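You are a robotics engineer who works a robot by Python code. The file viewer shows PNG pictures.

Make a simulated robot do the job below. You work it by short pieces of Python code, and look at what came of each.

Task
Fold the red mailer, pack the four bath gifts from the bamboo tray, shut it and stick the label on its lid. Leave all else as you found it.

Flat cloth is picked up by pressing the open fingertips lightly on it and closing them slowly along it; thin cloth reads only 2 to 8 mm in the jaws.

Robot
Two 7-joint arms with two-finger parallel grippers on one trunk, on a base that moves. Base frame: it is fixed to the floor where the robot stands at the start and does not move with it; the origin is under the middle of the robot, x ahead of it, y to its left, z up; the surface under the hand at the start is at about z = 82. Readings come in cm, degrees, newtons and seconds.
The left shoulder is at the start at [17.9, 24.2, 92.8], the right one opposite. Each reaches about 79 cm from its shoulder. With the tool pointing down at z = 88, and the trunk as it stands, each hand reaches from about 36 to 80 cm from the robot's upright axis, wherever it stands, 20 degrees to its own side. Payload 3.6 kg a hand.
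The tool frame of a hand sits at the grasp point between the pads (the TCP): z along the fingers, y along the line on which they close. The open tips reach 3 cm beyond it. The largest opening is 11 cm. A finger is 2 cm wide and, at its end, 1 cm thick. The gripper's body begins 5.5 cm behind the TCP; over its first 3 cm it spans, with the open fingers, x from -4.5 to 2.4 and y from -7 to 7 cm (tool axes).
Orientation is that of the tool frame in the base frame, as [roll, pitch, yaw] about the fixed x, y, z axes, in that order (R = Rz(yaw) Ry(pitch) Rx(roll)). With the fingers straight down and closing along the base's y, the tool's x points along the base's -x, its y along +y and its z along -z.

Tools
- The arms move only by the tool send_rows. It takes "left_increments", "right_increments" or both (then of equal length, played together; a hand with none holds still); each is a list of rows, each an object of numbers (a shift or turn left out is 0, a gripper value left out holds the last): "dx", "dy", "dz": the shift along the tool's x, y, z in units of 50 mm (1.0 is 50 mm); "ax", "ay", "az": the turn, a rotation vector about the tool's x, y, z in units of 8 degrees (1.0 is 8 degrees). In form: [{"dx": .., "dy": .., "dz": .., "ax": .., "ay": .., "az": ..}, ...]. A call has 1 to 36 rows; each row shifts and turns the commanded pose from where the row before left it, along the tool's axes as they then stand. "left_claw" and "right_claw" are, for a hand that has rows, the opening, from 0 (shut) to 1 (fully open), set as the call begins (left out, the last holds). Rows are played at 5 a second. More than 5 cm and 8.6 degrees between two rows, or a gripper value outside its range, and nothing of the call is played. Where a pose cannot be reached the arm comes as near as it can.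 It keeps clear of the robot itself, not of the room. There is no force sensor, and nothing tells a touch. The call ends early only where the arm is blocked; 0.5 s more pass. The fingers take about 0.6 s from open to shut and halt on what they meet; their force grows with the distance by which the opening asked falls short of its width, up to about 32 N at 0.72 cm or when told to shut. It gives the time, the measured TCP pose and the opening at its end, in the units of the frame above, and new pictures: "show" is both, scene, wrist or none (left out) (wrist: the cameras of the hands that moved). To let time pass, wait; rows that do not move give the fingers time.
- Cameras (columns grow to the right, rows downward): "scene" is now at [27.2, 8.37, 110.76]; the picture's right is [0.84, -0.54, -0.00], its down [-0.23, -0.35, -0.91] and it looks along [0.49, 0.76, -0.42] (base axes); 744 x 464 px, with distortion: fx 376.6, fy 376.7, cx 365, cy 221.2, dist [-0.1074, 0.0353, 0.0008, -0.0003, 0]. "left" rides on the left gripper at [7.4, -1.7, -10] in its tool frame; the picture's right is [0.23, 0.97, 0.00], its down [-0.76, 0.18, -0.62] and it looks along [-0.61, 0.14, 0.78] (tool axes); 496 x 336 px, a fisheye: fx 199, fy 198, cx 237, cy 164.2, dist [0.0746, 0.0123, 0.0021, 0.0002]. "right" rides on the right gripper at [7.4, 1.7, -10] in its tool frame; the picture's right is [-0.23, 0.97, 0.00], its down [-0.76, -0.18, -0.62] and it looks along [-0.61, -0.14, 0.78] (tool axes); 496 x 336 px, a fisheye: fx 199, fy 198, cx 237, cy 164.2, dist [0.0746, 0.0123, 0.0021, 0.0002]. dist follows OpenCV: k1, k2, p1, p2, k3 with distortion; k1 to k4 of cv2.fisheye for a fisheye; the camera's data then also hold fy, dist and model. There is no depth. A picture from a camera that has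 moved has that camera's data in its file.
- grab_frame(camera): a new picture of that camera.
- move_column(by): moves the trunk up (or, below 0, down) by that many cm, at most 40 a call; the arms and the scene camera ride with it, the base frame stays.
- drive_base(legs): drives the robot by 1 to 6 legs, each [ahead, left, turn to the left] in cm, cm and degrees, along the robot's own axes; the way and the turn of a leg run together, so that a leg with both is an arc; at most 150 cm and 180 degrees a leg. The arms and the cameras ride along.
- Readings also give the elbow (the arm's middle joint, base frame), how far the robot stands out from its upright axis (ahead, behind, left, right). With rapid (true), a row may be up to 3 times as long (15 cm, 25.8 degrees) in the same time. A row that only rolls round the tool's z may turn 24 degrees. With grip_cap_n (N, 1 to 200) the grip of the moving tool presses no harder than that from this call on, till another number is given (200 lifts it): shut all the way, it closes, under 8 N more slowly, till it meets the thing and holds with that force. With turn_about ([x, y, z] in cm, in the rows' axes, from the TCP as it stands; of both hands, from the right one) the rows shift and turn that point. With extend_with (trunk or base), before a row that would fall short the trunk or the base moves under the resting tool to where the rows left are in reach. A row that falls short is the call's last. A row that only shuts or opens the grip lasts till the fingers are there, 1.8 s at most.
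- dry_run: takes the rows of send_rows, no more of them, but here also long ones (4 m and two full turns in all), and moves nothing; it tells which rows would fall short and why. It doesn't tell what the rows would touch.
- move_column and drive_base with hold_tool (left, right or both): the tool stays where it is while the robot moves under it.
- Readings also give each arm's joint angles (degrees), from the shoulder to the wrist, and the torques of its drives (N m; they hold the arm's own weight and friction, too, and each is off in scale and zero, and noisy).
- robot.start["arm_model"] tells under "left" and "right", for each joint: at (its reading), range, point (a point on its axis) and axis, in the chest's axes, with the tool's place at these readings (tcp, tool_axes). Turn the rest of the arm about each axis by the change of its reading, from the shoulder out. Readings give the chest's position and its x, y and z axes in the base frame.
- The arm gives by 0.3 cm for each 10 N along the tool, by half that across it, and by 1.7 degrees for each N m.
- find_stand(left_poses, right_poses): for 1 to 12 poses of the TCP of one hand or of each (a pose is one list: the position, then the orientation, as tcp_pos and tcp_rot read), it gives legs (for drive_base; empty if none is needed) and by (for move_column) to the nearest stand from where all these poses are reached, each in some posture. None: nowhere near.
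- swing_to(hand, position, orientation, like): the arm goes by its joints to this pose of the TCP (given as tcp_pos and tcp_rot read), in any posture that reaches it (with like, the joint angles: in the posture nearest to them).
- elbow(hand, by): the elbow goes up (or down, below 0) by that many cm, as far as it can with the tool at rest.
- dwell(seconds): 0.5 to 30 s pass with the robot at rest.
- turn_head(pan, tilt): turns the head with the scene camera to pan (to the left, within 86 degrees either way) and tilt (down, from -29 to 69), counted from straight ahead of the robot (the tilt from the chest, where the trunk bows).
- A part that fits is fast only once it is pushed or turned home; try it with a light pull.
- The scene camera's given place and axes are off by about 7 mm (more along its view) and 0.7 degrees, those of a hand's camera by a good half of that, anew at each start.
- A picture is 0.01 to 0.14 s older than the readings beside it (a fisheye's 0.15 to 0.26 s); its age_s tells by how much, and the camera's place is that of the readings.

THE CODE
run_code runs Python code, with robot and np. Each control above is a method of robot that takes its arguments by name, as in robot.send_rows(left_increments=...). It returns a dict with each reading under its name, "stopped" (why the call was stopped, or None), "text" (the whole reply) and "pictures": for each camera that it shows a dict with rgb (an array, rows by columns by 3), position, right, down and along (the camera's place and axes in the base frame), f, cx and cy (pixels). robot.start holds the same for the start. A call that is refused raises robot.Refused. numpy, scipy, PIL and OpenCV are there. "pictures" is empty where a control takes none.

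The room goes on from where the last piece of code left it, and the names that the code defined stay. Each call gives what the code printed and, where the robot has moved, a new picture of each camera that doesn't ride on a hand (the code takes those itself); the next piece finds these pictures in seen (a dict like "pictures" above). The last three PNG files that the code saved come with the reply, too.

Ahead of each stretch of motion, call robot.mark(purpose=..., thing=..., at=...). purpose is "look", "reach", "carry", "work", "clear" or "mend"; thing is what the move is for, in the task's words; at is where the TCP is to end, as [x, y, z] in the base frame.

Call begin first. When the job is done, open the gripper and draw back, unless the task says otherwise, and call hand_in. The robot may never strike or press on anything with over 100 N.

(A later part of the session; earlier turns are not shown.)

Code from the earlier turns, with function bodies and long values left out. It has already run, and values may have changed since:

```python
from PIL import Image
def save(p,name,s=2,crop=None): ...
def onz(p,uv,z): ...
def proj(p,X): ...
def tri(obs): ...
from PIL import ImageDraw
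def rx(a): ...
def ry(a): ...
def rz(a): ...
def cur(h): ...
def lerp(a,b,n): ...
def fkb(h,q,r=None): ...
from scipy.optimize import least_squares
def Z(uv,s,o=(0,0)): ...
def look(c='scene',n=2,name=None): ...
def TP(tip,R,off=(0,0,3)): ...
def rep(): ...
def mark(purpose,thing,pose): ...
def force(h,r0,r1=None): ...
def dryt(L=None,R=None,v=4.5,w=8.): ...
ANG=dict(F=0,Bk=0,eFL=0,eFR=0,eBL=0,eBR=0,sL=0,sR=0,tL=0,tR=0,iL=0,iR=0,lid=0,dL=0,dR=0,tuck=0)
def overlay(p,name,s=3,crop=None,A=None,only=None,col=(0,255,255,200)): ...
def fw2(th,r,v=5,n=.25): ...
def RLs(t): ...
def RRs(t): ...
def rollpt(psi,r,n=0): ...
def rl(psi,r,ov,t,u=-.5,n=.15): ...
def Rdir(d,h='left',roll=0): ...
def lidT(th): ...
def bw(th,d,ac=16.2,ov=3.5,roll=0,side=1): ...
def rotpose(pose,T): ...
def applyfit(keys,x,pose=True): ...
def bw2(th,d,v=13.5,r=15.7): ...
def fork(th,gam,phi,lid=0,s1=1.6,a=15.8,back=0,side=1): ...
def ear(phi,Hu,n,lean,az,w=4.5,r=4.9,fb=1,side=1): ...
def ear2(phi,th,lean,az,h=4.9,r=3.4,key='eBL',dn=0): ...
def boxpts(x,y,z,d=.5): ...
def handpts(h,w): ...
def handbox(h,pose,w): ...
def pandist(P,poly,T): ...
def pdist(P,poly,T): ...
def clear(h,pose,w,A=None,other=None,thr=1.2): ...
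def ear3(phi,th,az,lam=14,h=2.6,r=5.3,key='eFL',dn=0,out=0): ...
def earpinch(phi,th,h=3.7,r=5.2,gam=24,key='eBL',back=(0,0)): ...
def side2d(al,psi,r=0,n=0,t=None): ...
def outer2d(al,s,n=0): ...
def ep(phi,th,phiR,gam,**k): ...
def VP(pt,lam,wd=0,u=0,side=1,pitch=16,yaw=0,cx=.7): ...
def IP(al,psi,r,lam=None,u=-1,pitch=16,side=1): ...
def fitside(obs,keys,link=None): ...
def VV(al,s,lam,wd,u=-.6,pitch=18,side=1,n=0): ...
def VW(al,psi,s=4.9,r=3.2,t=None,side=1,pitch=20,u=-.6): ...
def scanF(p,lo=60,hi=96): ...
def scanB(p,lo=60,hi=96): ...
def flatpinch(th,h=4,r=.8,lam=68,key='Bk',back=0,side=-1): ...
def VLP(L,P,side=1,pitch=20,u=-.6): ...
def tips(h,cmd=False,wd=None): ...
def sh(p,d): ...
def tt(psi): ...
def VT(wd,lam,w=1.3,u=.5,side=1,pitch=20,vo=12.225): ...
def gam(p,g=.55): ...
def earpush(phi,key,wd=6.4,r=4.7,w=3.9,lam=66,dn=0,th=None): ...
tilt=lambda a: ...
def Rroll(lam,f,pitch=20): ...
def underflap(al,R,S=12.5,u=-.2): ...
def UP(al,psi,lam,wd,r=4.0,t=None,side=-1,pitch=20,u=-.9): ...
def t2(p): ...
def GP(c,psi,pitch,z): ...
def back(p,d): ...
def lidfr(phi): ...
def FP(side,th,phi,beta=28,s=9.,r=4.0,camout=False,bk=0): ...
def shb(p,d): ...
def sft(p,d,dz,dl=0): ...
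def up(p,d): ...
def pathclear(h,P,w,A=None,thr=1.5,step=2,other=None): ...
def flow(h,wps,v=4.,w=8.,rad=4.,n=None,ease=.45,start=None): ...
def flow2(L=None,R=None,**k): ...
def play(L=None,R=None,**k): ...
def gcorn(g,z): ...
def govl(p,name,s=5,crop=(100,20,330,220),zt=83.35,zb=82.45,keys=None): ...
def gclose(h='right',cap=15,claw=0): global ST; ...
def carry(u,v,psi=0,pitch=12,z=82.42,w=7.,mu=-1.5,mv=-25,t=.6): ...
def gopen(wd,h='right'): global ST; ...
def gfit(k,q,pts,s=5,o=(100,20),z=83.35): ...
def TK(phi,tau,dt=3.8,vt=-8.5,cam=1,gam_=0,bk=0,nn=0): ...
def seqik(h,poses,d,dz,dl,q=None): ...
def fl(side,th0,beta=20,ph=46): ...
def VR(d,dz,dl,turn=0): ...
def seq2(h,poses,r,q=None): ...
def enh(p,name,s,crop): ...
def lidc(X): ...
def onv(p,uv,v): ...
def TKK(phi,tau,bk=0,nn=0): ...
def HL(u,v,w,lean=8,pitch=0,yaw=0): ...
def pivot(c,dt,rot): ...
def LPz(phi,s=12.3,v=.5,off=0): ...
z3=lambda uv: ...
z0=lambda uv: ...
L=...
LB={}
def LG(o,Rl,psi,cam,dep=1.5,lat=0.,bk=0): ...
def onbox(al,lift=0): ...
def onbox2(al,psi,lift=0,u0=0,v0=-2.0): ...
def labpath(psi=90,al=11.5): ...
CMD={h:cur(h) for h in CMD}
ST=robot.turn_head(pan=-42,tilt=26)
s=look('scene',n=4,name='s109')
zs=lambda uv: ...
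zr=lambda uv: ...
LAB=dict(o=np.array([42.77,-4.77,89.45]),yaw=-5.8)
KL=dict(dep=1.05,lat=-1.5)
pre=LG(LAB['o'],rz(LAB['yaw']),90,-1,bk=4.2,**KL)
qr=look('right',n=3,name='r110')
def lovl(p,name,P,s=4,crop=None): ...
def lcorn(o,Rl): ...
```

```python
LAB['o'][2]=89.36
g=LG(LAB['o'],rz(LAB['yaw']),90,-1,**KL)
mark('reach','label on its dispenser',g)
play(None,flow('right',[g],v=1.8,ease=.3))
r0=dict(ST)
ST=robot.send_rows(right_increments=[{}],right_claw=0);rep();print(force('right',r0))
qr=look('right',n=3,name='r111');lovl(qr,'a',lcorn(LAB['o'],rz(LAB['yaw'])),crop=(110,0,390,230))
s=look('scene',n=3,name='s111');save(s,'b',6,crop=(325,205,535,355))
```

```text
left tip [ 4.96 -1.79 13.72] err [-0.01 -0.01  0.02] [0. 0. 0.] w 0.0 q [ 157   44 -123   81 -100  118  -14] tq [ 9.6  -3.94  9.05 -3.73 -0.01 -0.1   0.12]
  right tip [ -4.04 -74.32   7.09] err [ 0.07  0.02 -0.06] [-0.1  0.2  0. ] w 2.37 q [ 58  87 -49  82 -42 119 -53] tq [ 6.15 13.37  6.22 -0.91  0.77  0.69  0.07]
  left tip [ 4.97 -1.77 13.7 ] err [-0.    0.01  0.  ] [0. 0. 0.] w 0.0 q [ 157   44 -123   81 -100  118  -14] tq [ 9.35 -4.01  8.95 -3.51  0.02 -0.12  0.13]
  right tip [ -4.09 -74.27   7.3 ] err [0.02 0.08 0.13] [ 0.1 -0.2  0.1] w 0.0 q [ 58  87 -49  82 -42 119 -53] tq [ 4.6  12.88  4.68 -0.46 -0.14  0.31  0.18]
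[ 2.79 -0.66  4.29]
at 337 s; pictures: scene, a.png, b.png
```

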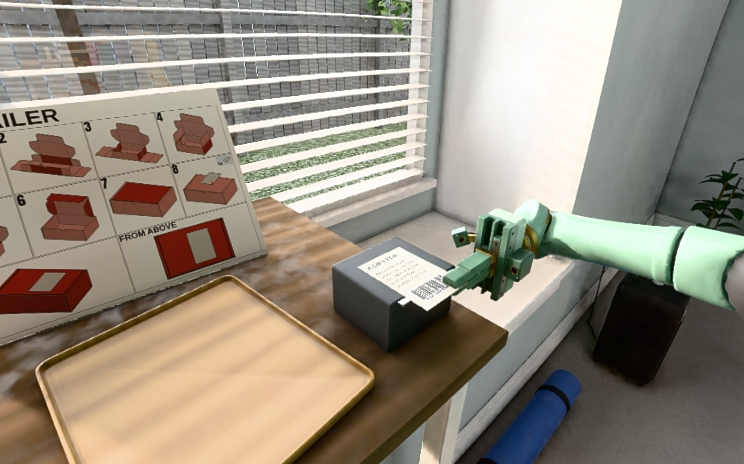

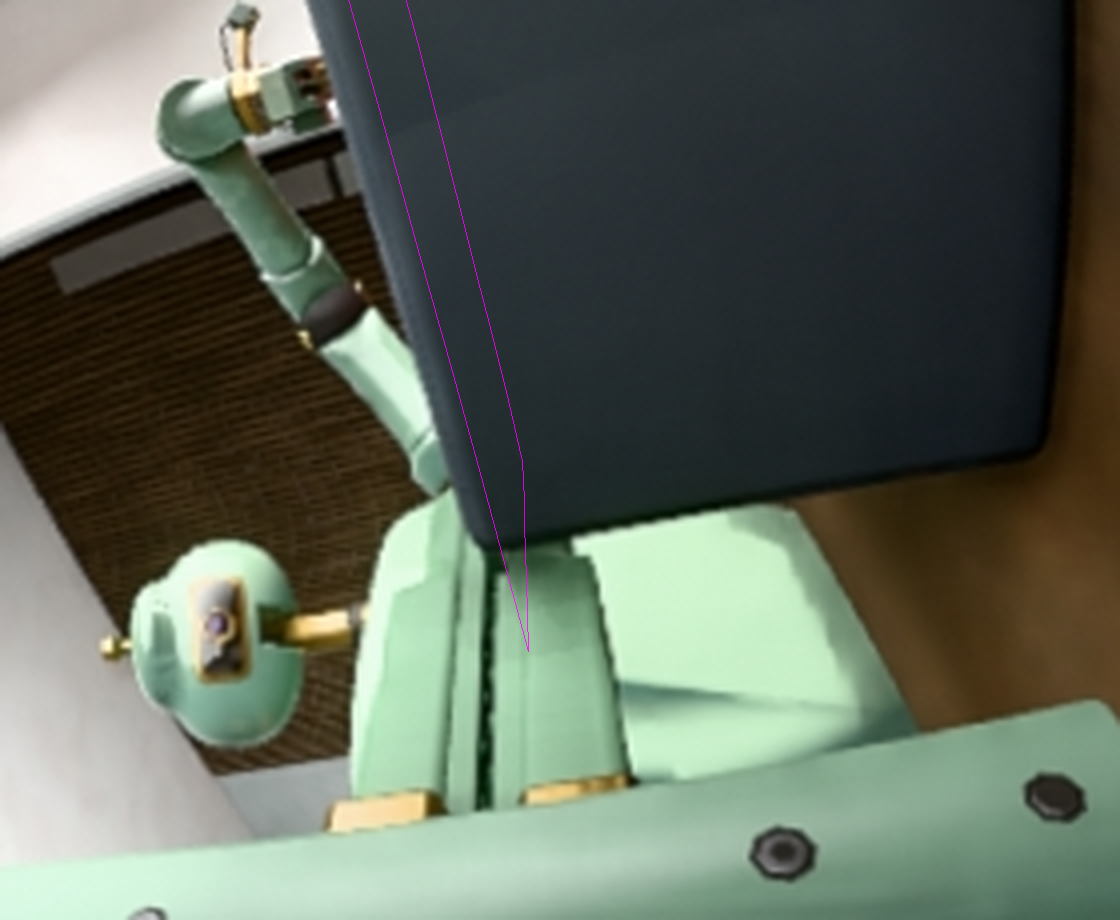

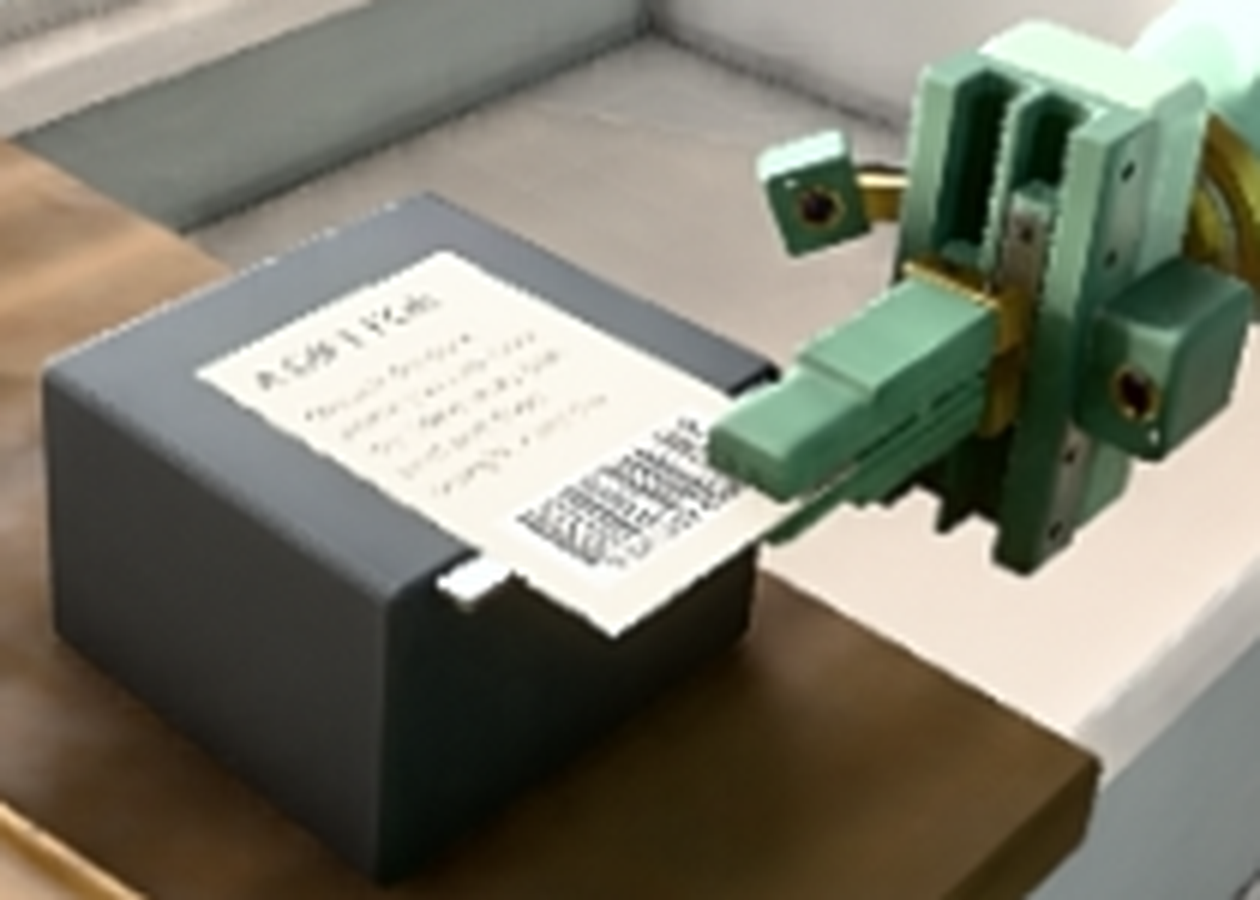

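```python
c=CMD['right'];e=rz(LAB['yaw'])@np.array([-1,0,0.])
W=[(c[0]+e*a+[0,0,b],c[1]) for a,b in ((0,.25),(.25,.55),(.6,.95),(1.,1.5),(1.3,2.2),(1.4,2.6))]
mark('work','draw the label off its dispenser',W[-1])
play(None,W);print(force('right',r0))
s=look('scene',n=3,name='s112');save(s,'b',6,crop=(325,205,535,355))
qr=look('right',n=3,name='r112');save(qr,'a',4,crop=(110,0,390,230))
```

```text
left tip [ 4.95 -1.79 13.72] err [-0.02 -0.01  0.02] [0. 0. 0.] w 0.0 q [ 157   44 -123   81 -100  118  -14] tq [ 9.47 -4.12  8.92 -3.69  0.01 -0.11  0.15]
  right tip [ -5.45 -74.41   9.77] err [0.05 0.03 0.02] [-0.1  0.2 -0.1] w 0.0 q [ 58  92 -48  86 -39 118 -52] tq [ 6.23 12.44  6.58 -1.29  0.73  0.67  0.07]
[-3.98 -1.4   0.17]
at 338 s; pictures: scene, b.png, a.png
```

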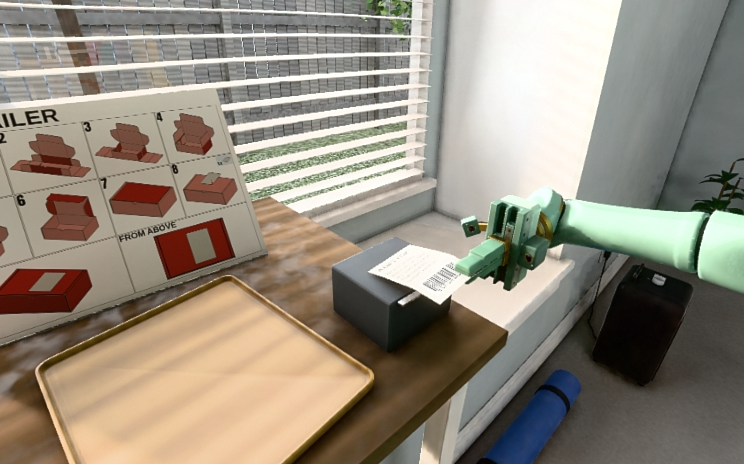

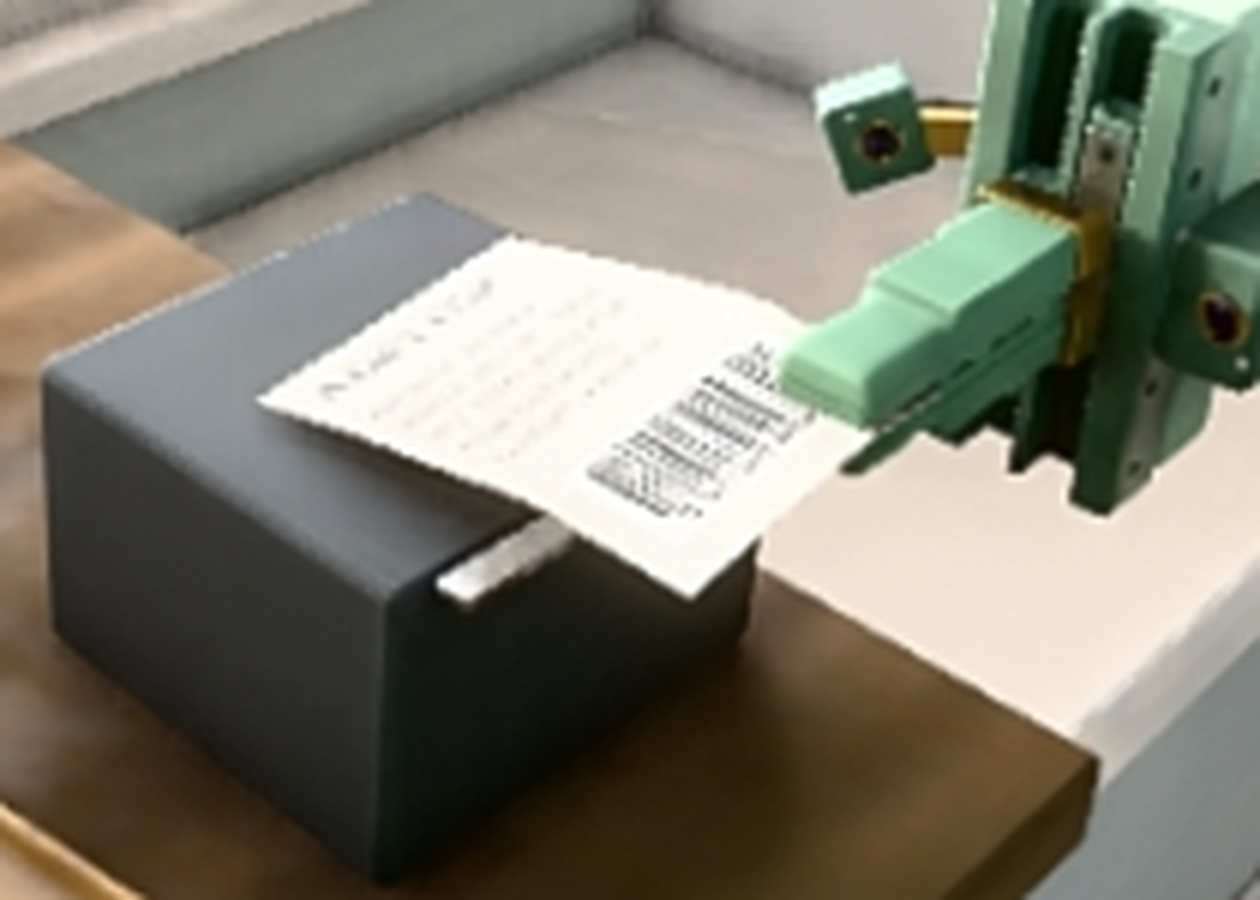

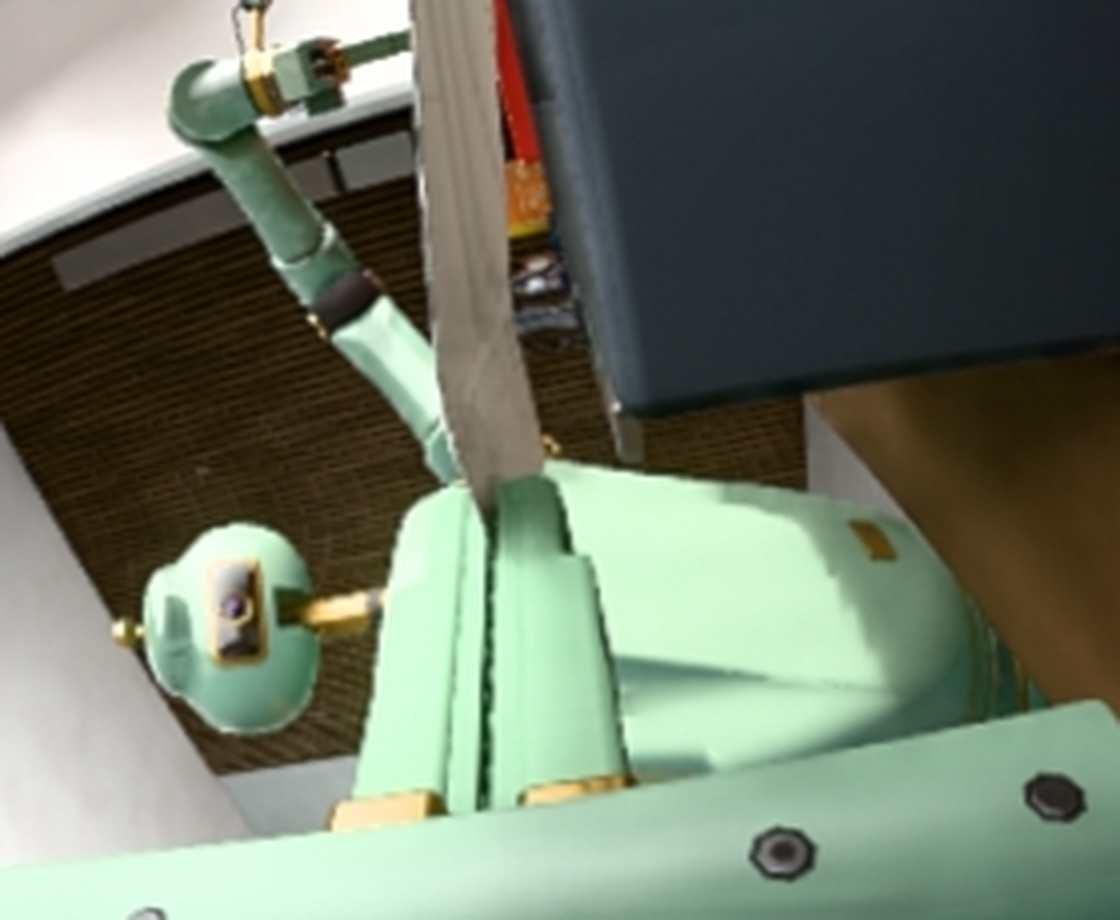

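```python
top=up(CMD['right'],8)
mark('carry','label to the lid',top)
play(None,flow('right',[top],v=2.2,ease=.25))
s=look('scene',n=4,name='s113');save(s,'b',6,crop=(325,140,555,355))
qr=look('right',n=4,name='r113');save(qr,'a',4,crop=(110,0,390,230))
```

```text
left tip [ 4.95 -1.79 13.72] err [-0.02 -0.01  0.02] [0. 0. 0.] w 0.0 q [ 157   44 -123   81 -100  118  -14] tq [ 9.59 -4.12  9.1  -3.77 -0.01 -0.11  0.12]
  right tip [ -5.42 -74.49  17.72] err [ 0.07 -0.06 -0.03] [-0.1  0.1 -0.1] w 0.0 q [ 63  93 -40  87 -37 118 -39] tq [ 5.82 12.66  6.86 -0.76  0.89  0.42  0.13]
at 340 s; pictures: scene, b.png, a.png
```

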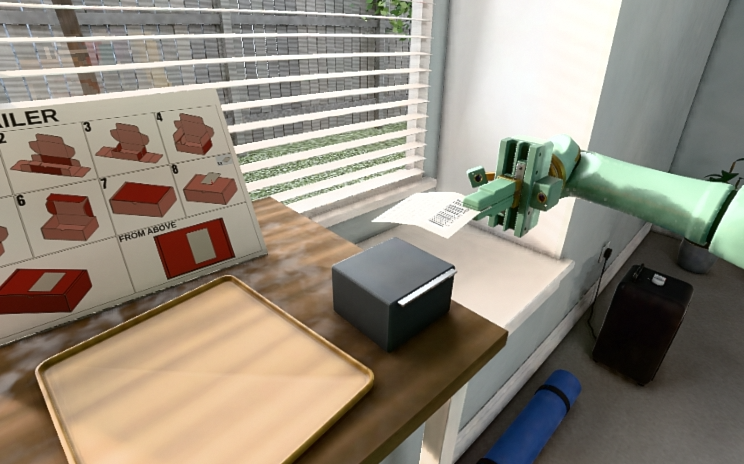

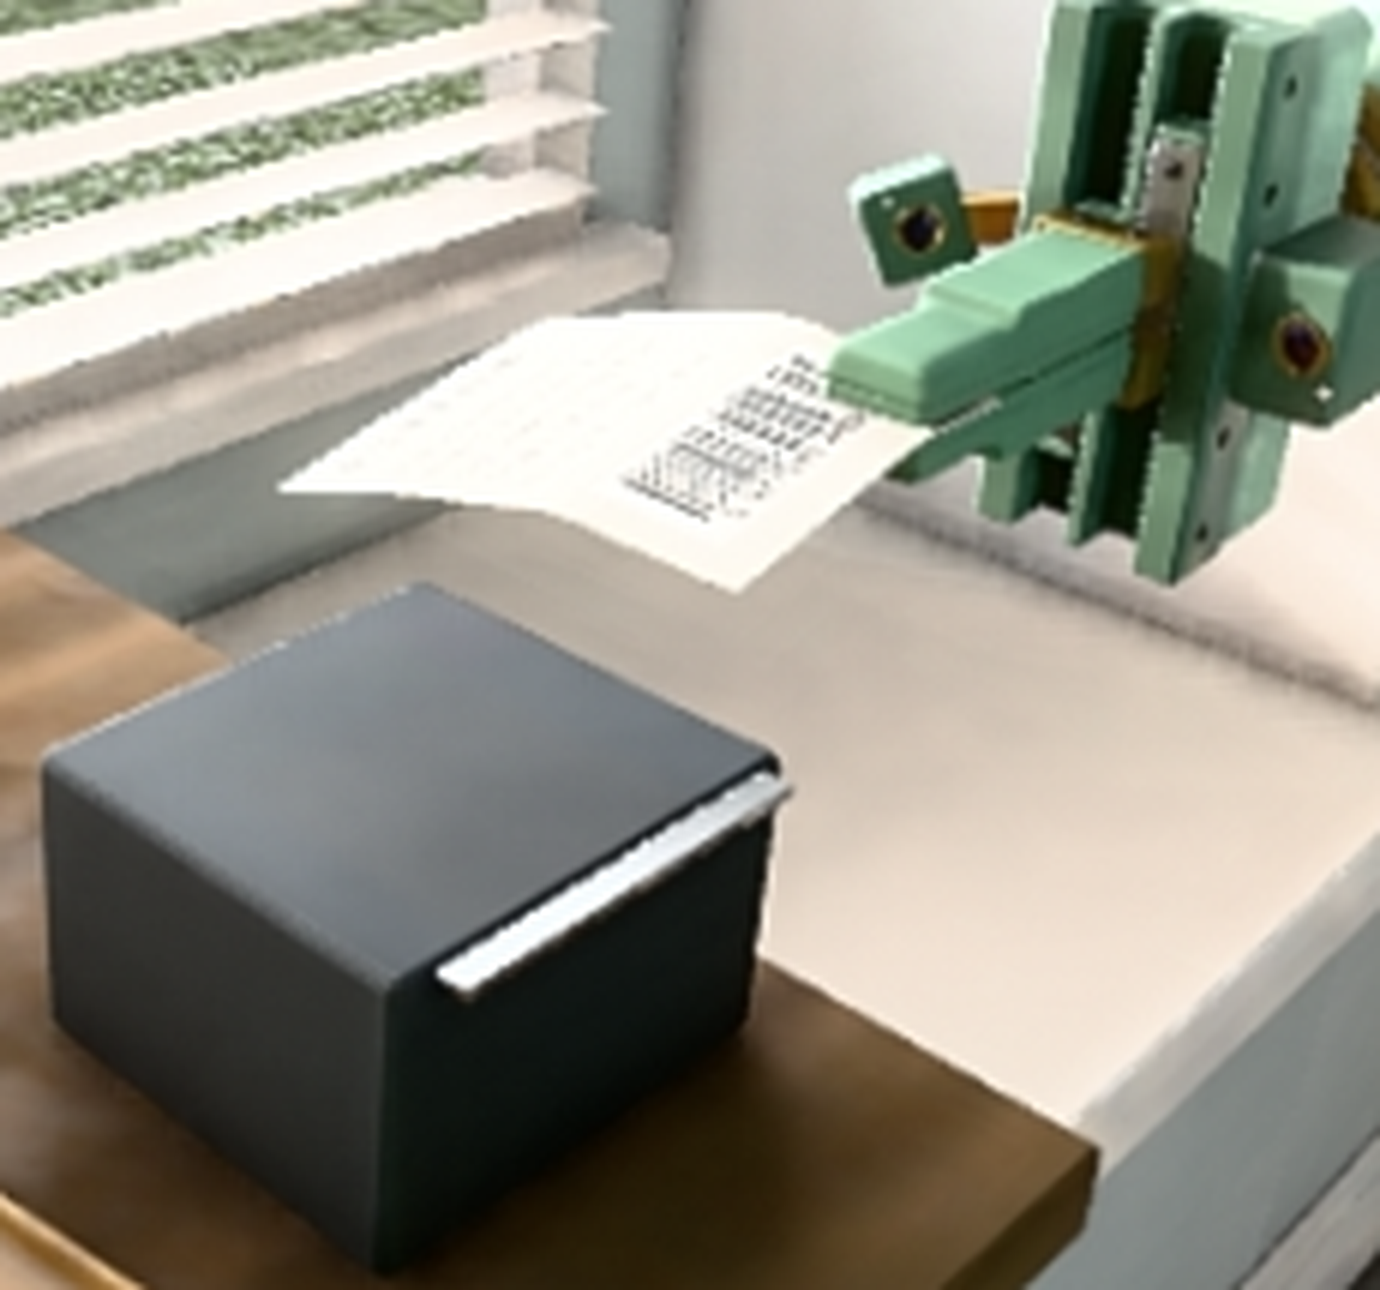

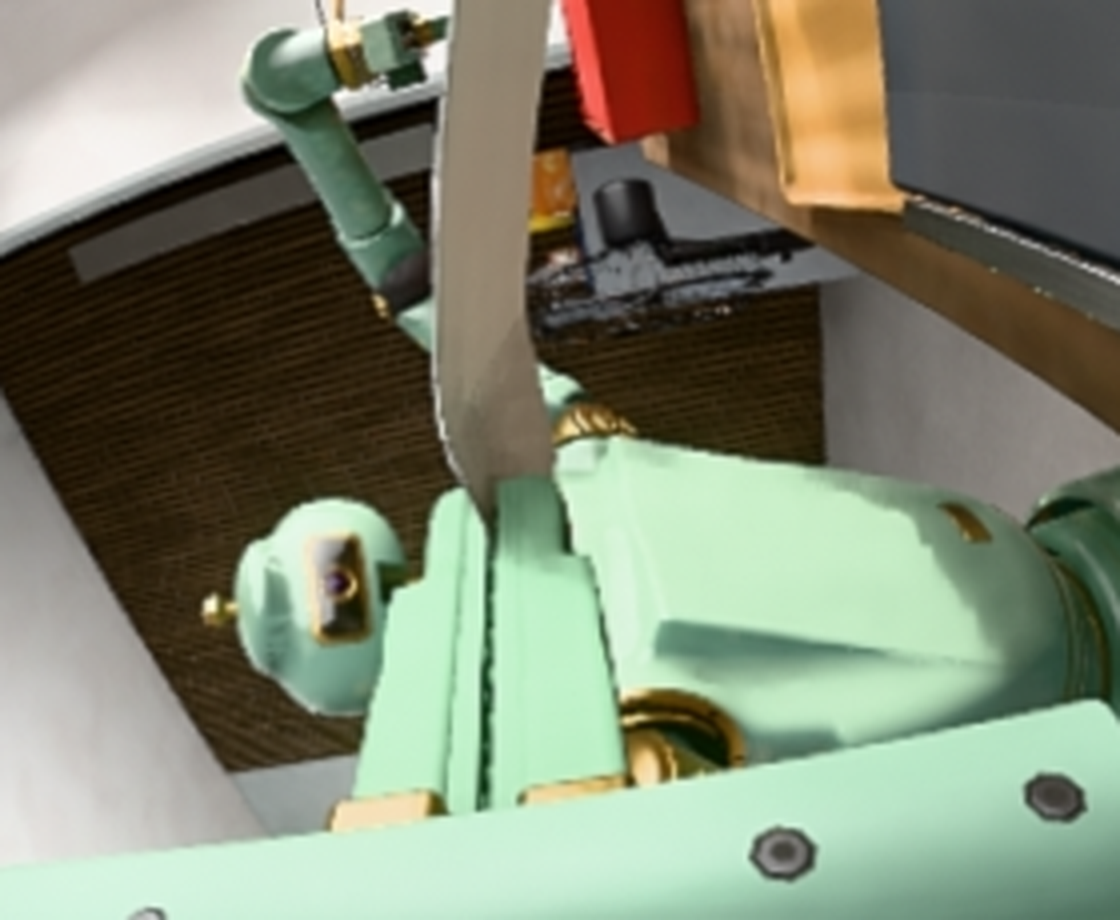

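```python
def labpts(hand,x,l1=3.82,l2=7.63):
    "x: dx,dy,dz of the pinch point, yaw, roll, pitch, two hinge angles; returns a function of (a along, b left)"
    p,R=hand;Rl=np.c_[R[:,0],R[:,2],-R[:,1]];tip=p+R[:,2]*3
    R1=Rl@rz(x[3])@rx(x[4])@ry(x[5]);P0=tip+Rl@np.array(x[:3])+R1@np.array([0,0,0.])
    def f(a,b):
        X=P0+R1@np.array([min(a,l1)-1.05,b+1.5,0]);R2=R1@ry(x[6]);R3=R2@ry(x[7])
        return X+R2[:,0]*np.clip(a-l1,0,l2-l1)+R3[:,0]*max(a-l2,0)
    return f
hand=cur('right');z6=lambda uv:Z(uv,6,(325,140));z4=lambda uv:Z(uv,4,(110,0))
ob=[(s,(11.45,3.85),z6((276,489))),(s,(11.45,-3.85),z6((546,319))),(s,(0,3.85),z6((738,592))),(s,(3.82,3.85),z6((553,512))),(s,(3.82,-3.85),z6((785,314))),(qr,(0,3.85),z4((552,472)))]
edges=[(qr,-3.85,z4(uv)) for uv in ((436,380),(440,150),(452,5),(462,478))]+[(qr,3.85,z4(uv)) for uv in ((528,320),(533,150),(549,5))]
def res(x):
    f=labpts(hand,x);r=[proj(p,f(*ab)+(x[8:11] if p is s else 0))[0]-uv for p,ab,uv in ob];r=list(np.ravel(r))
    for p,b,uv in edges:
        U=proj(p,[f(a,b) for a in np.linspace(0,11.45,200)]);r.append(np.linalg.norm(U-uv,axis=1).min())
    return np.r_[r,x[:2]*2,x[2]*5,x[8:11]*5]
sol=least_squares(res,np.array([0,0,0,0,-10,0,20,8,0,0,0.]),diff_step=1e-3,x_scale=[.1]*3+[1]*5+[.1]*3);XL=sol.x;print(XL.round(2),np.abs(sol.fun).round(1))
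f=labpts(hand,XL);print([(f(*ab)-(hand[0]+hand[1][:,2]*3)).round(2).tolist() for ab in ((0,3.85),(0,-3.85),(11.45,-3.85),(11.45,3.85))])
```

```text
[-0.18 -0.28 -0.11  1.6  -9.89  1.61 12.18  7.61  0.36  0.04 -0.19] [1.5 0.4 3.6 0.7 0.5 1.3 0.1 0.3 5.1 1.3 1.2 2.4 1.3 0.8 0.6 2.5 0.5 0.4 0.8 0.4 0.6 0.5 1.8 0.2 1. ]
[[-0.86, 5.07, -1.0], [-1.42, -2.49, 0.33], [9.58, -3.74, -2.06], [10.15, 3.83, -3.4]]
at 340 s; pictures: none, as the robot has not moved
```

```python
def res(x):
    l1,l2=x[11:13];f=labpts(hand,x,l1,l2)
    ob=[(s,(11.45,3.85),z6((276,489))),(s,(11.45,-3.85),z6((546,319))),(s,(0,3.85),z6((738,592))),(s,(l1,3.85),z6((553,512))),(s,(l1,-3.85),z6((785,314))),(qr,(0,3.85),z4((552,472)))]
    r=list(np.ravel([proj(p,f(*ab)+(x[8:11] if p is s else 0))[0]-uv for p,ab,uv in ob]))
    for p,b,uv in edges+[(s,3.85,z6((400,495))),(s,-3.85,z6((660,311))),(s,3.85,z6((650,551)))]:
        U=proj(p,[f(a,b)+(x[8:11] if p is s else 0) for a in np.linspace(0,11.45,300)]);r.append(np.linalg.norm(U-uv,axis=1).min())
    return np.r_[r,x[:2]*2,x[2]*5,x[8:11]*5,(l2-7.8)*.5]
sol=least_squares(res,np.r_[XL,4.3,7.8],diff_step=1e-3,x_scale=[.1]*3+[1]*5+[.1]*5);XL=sol.x;print(XL.round(2),np.abs(sol.fun).round(1))
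f=labpts(hand,XL,*XL[11:13]);Rl=np.c_[hand[1][:,0],hand[1][:,2],-hand[1][:,1]]
print([((f(*ab)-(hand[0]+hand[1][:,2]*3))@Rl).round(2).tolist() for ab in ((0,3.85),(0,-3.85),(11.45,-3.85),(11.45,3.85))])
def lout(f): return np.array([f(a,3.85) for a in (0,XL[11],XL[12],11.45)]+[f(a,-3.85) for a in (11.45,XL[12],XL[11],0)])
lovl(s,'a',lout(f)+XL[8:11],s=8,crop=(360,175,500,250));lovl(qr,'b',lout(f),crop=(110,0,390,230))
```

```text
[ -0.42  -0.06  -0.04   1.22 -10.04   3.22  11.87   7.25   0.2    0.01  -0.15   4.44   8.67] [0.2 0.2 1.8 0.6 2.4 0.5 3.1 0.6 2.7 1.1 0.7 1.4 0.9 0.1 0.1 1.9 0.8 0.1 0.4 0.8 0.4 0.1 0.8 0.1 0.2 1.  0.1 0.7 0.4]
[[-1.58, 5.19, -0.92], [-1.41, -2.39, 0.42], [9.68, -2.57, -1.94], [9.52, 5.01, -3.29]]
at 340 s; pictures: a.png, b.png
```

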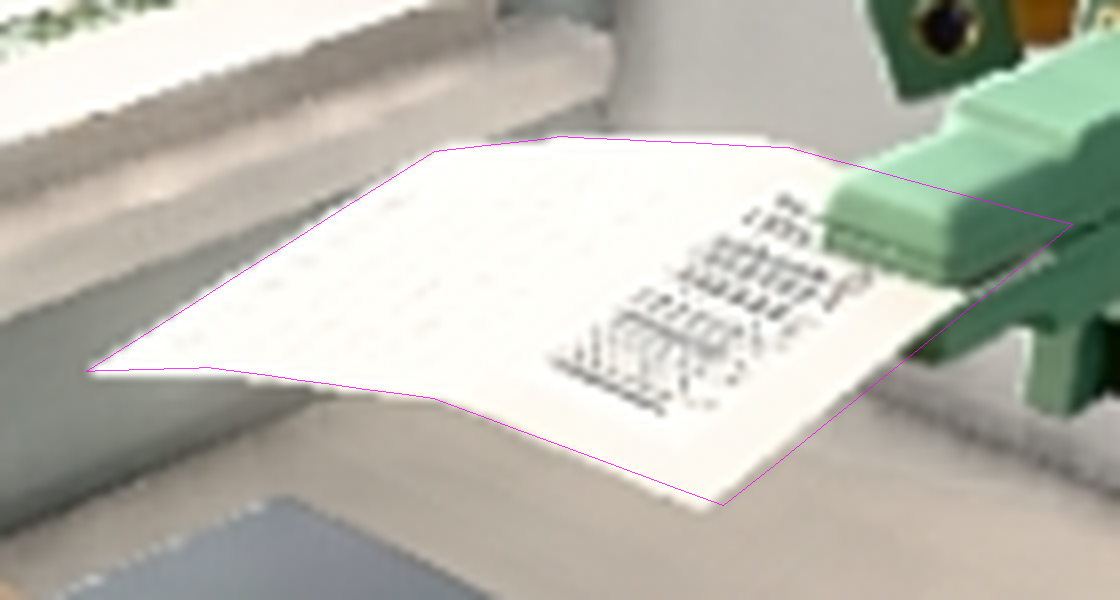

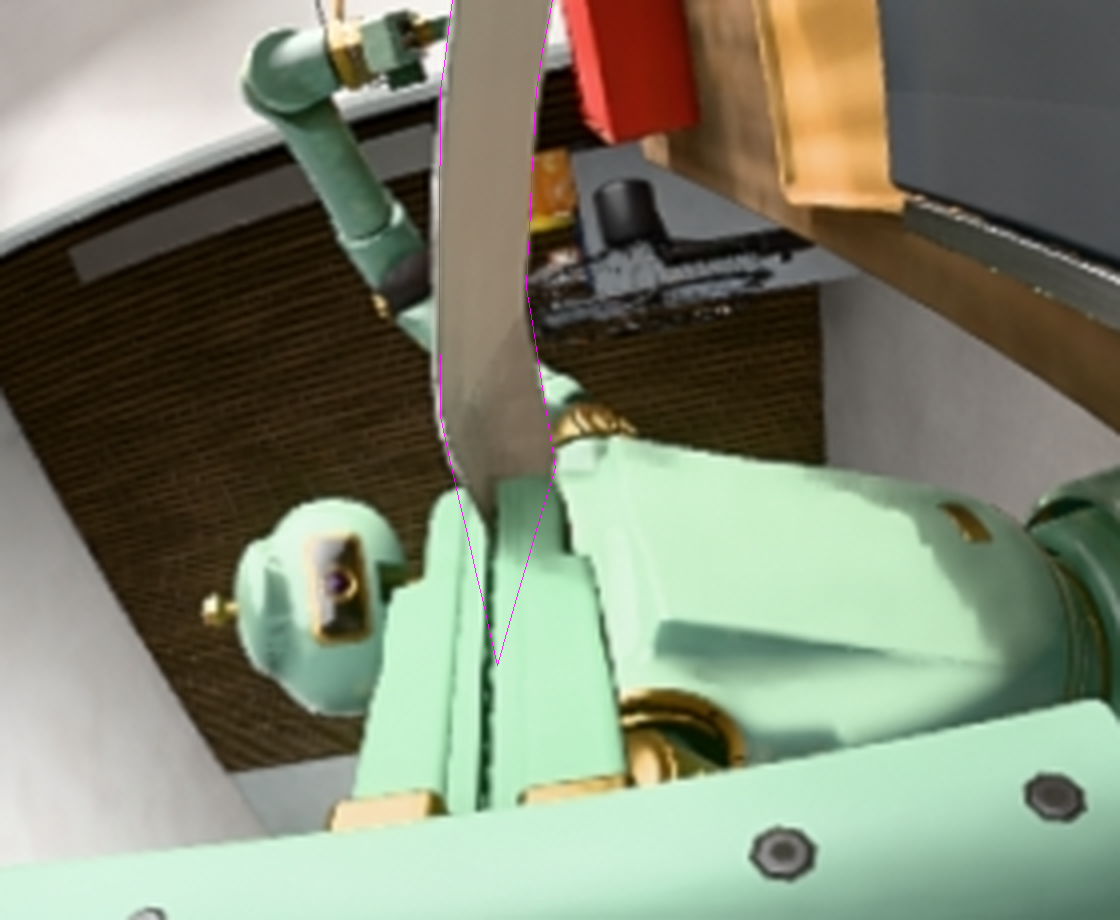

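```python
def RP(u,v,w,roll=0,dip=0,yaw=0):
    "right fingertips at u,v,w; roll tips the far end down, dip points the fingers down"
    z=np.array([0,1.,0]);y=np.array([0,0,-1.]);R=rz(yaw)@rx(-dip)@ry(roll)@np.c_[np.cross(y,z),y,z]
    return TP((u,v,w),R)
hv=RP(-4.25,-3.5,13.3,roll=0,dip=2)
m=lerp(CMD['right'],hv,10)[5];m=(np.r_[m[0][:2],CMD['right'][0][2]],m[1])
F=flow('right',[m,sh(hv,(0,-10,.3)),hv],v=3.6,w=6,rad=8,ease=.2)
E,Q=seq2('right',F[1::3]+[hv],ST);print(E);print([fkb('right',q)[2][[3,5]].round().tolist() for q in Q]);print(Q[-1])
t=dryt(None,F+[RP(-4.4,-3.5,9.5,10,5),RP(-4.4,-8.5,10,10,5)],4.95,8.55);print(t)
print(clear('right',hv,0,other=(CMD['left'],0),thr=2),'|',clear('right',RP(-4.4,-3.5,9.5,10,5),.6,other=(HL(4.5,-2,7.6,lean=0),4),thr=2))
```

```text
[0. 0. 0. 0. 0. 0. 0. 0.]
[[[12.0, -19.0, 100.0], [41.0, -22.0, 100.0]], [[15.0, -19.0, 96.0], [43.0, -12.0, 100.0]], [[22.0, -18.0, 91.0], [45.0, -2.0, 100.0]], [[31.0, -14.0, 90.0], [46.0, 8.0, 101.0]], [[38.0, -8.0, 92.0], [48.0, 19.0, 99.0]], [[43.0, 3.0, 88.0], [49.0, 29.0, 97.0]], [[45.0, 12.0, 90.0], [51.0, 40.0, 97.0]], [[45.0, 14.0, 91.0], [52.0, 42.0, 97.0]]]
[  98.   -5.  -77.   86. -114.   17.   90.]
(26, 'every row is in reach')
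hands 6.1 body-F:1.16 body-lid:1.06 body-tuck:1.70 body-eFR:0.23 body-sR:-0.02 body-tR:-0.01 body-iR:0.63 body-dR:1.06 | hands 4.2 f+-lid:-0.12 f+-tuck:1.57 f+-eFR:0.82 f+-sR:0.41 f+-tR:0.39 f+-iR:0.39 f+-dR:0.06 f--lid:1.51 body-F:0.41 body-lid:1.03 body-tuck:1.53 body-eFR:0.23 body-sR:-0.03 body-tR:-0.03 body-iR:0.62 body-dR:1.03
at 340 s; pictures: scene
```

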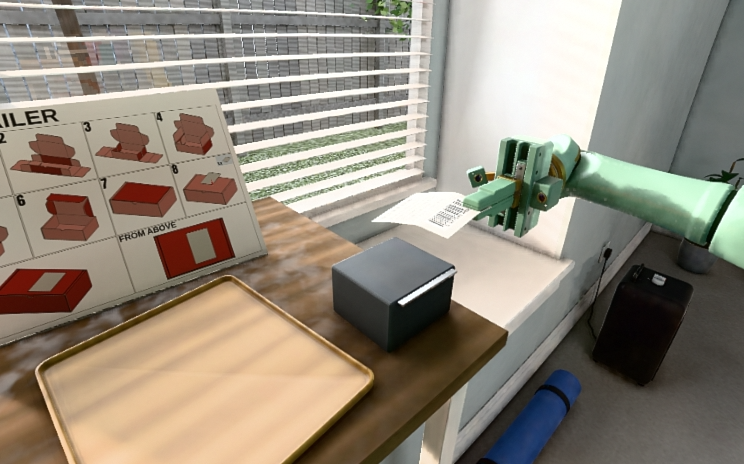

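```python
hv=RP(-4.25,-3.9,14.3,roll=0,dip=8);fin=RP(-4.4,-3.7,9.4,10,10)
print(clear('right',hv,0,other=(CMD['left'],0),thr=1.5),'|',clear('right',fin,.6,{'lid':91},other=(HL(4.5,-2,7.6,lean=0),4),thr=1.5))
for d,dl in ((2,28),(3,33),(5,33.5)):
    r=VR(d,0,dl);o=rz(-6.1)@np.array([-d,dl,0]);c0=(CMD['right'][0]+o,CMD['right'][1])
    E,Q=seq2('right',lerp(c0,hv,4)+[fin,back(fin,5)],r);print(d,dl,E,[fkb('right',q,r)[2][3].round().tolist() for q in Q],Q[-2])
    E,Q=seq2('left',[CMD['left'],HL(4.5,-2,7.6,lean=0)],r);print('   ',E,Q)
```

```text
hands 5.5  | hands 3.9 f+-lid:0.68 f+-eFR:1.41 f+-sR:1.02 f+-tR:0.95 f+-iR:0.95 f+-dR:1.24 body-F:0.80 body-eFR:0.70 body-sR:0.41 body-tR:0.41 body-iR:1.05
2 28 [0. 0. 0. 0. 0. 0.] [[15.0, 8.0, 98.0], [21.0, 10.0, 90.0], [29.0, 13.0, 90.0], [37.0, 18.0, 91.0], [36.0, 18.0, 89.0], [33.0, 16.0, 89.0]] [ 88.  43. -66. 117. -75.  35.  55.]
    [0. 0.] [[ 140.    9.  -99.   62. -106.  123.    8.]
 [ 134.   12.  -98.   72. -107.  114.   18.]]
3 33 [0. 0. 0. 0. 0. 0.] [[14.0, 14.0, 98.0], [20.0, 15.0, 91.0], [26.0, 17.0, 90.0], [34.0, 21.0, 90.0], [32.0, 21.0, 88.0], [30.0, 19.0, 89.0]] [ 83.  49. -59. 115. -67.  43.  43.]
    [0. 0.] [[ 139.   -3. -100.   48. -106.  125.    4.]
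 [ 133.    2.  -99.   60. -106.  115.   16.]]
5 33.5 [0. 0. 0. 0. 0. 0.] [[13.0, 14.0, 97.0], [18.0, 15.0, 92.0], [25.0, 18.0, 91.0], [32.0, 22.0, 90.0], [31.0, 22.0, 88.0], [28.0, 20.0, 89.0]] [ 84.  47. -58. 111. -66.  46.  38.]
    [0. 0.] [[ 138.   -9. -102.   34. -109.  128.   -6.]
 [ 132.   -3. -100.   50. -107.  117.    9.]]
at 340 s; pictures: none, as the robot has not moved
```

```python
mark('carry','label to the lid',hv)
ST=robot.drive_base(legs=[[-3,32,0]],hold_tool='left');print(ST['stopped'],ST['robot x, y, heading'])
ST=robot.turn_head(pan=0,tilt=30)
CMD={h:cur(h) for h in CMD};rep()
s=look('scene',n=4,name='s114');ANG.update(lid=91,tuck=89);overlay(s,'a',3,crop=(170,150,640,440),col=(0,255,255,110),only=['lid','F','tL','tR'])
ql=look('left',n=3,name='l114');overlay(gam(ql),'b',4,crop=(90,30,370,220),col=(0,255,255,140),only=['lid','Bk','tL','tR'])
```

```text
None [1.74, 69.8, -6.1]
  left tip [ 4.81 -1.6  13.68] err [0. 0. 0.] [0. 0. 0.] w 0.0 q [ 144   -1 -109   52  -93  118    7] tq [11.39  1.98  7.05 -4.35 -0.03 -0.09  0.11]
  right tip [-10.11 -42.47  17.66] err [0. 0. 0.] [0. 0. 0.] w 0.0 q [ 63  93 -40  87 -37 118 -39] tq [ 5.85 12.04  6.59 -1.03  0.82  0.45  0.09]
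at 348 s; pictures: scene, a.png, b.png
```

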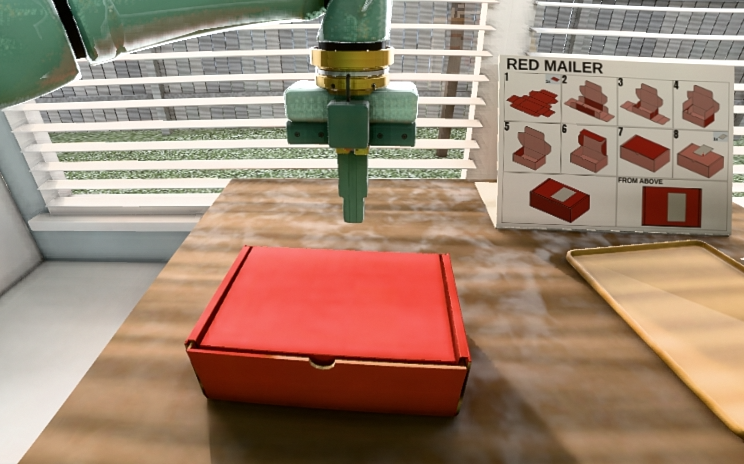

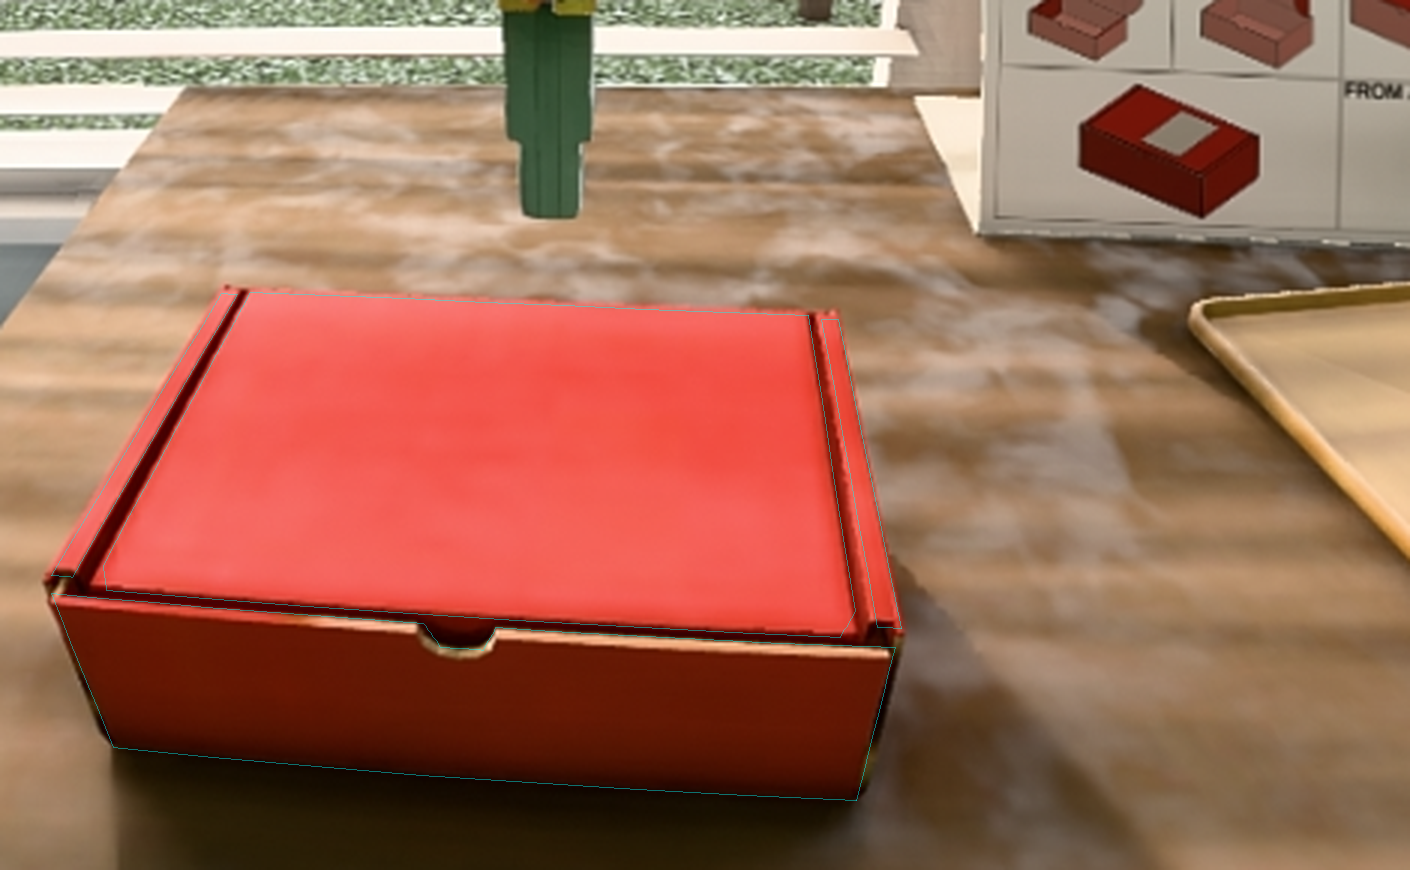

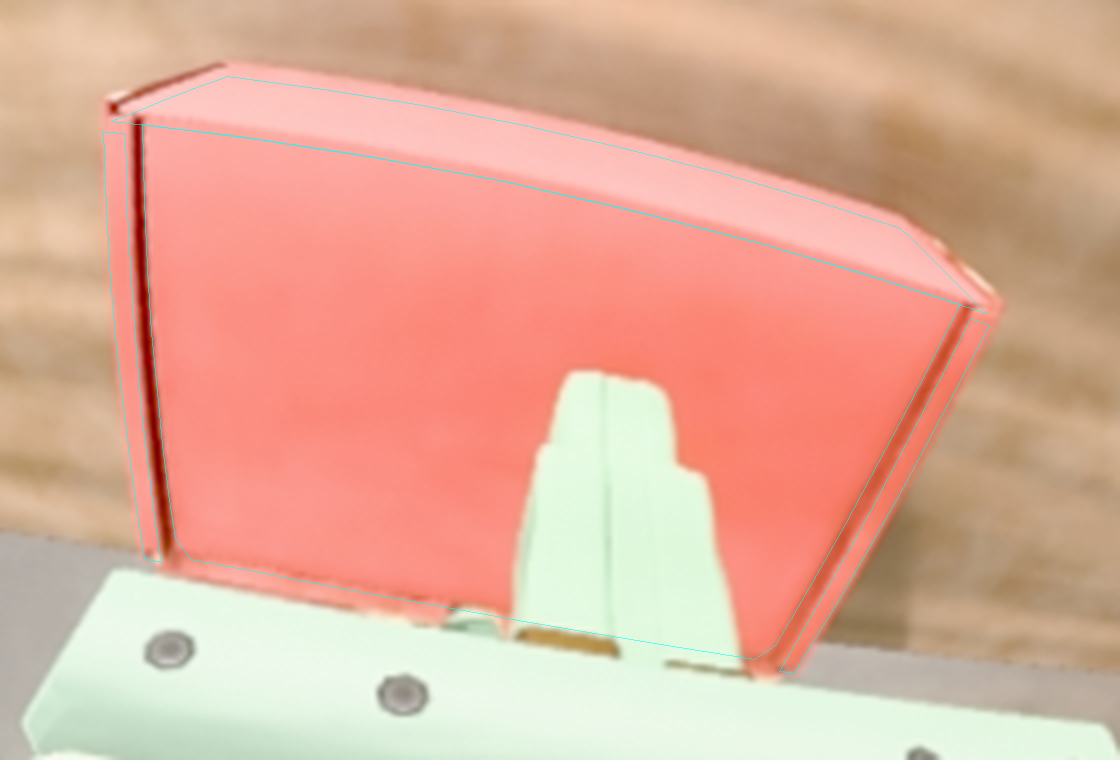

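```python
hv=RP(-4.25,-3.8,13.9,roll=0,dip=8)
F=flow('right',[sh(hv,(0,-9,.8)),hv],v=3.4,w=5,rad=6,ease=.2)
pathclear('right',F,0,thr=1.,step=1,other=(CMD['left'],4))
t=dryt(None,F,4.95,8.55);print(t);assert 'every row' in t[1]
hL=HL(4.6,-2.1,14.2,lean=0)
mark('carry','label to the lid',hv)
play(flow('left',[hL],n=len(F)),F,lc=4./11)
print(ST['right_elbow'])
s=look('scene',n=4,name='s115');ql=look('left',n=3,name='l115');qr=look('right',n=3,name='r115')
f=labpts(cur('right'),XL,*XL[11:13])
lovl(s,'a',lout(f),s=5,crop=(260,180,540,380));lovl(ql,'b',lout(f),s=5,crop=(130,40,370,220));lovl(qr,'c',lout(f),crop=(110,0,390,230))
```

```text
(14, 'every row is in reach')
  left tip [ 4.56 -2.1  14.23] err [-0.06  0.    0.03] [-0.  -0.3 -0.3] w 4.01 q [ 144   -1 -109   52  -93  118    7] tq [11.39  2.61  6.75 -4.52  0.   -0.09  0.13]
  right tip [-4.49 -3.62 13.95] err [-0.23  0.18  0.04] [0.2 0.2 0.1] w 0.0 q [ 89  48 -59 116 -65  41  38] tq [12.15  3.11  6.45  0.26  0.17 -0.57  0.1 ]
[33.98, 20.73, 90.23]
at 352 s; pictures: scene, a.png, b.png, c.png
```

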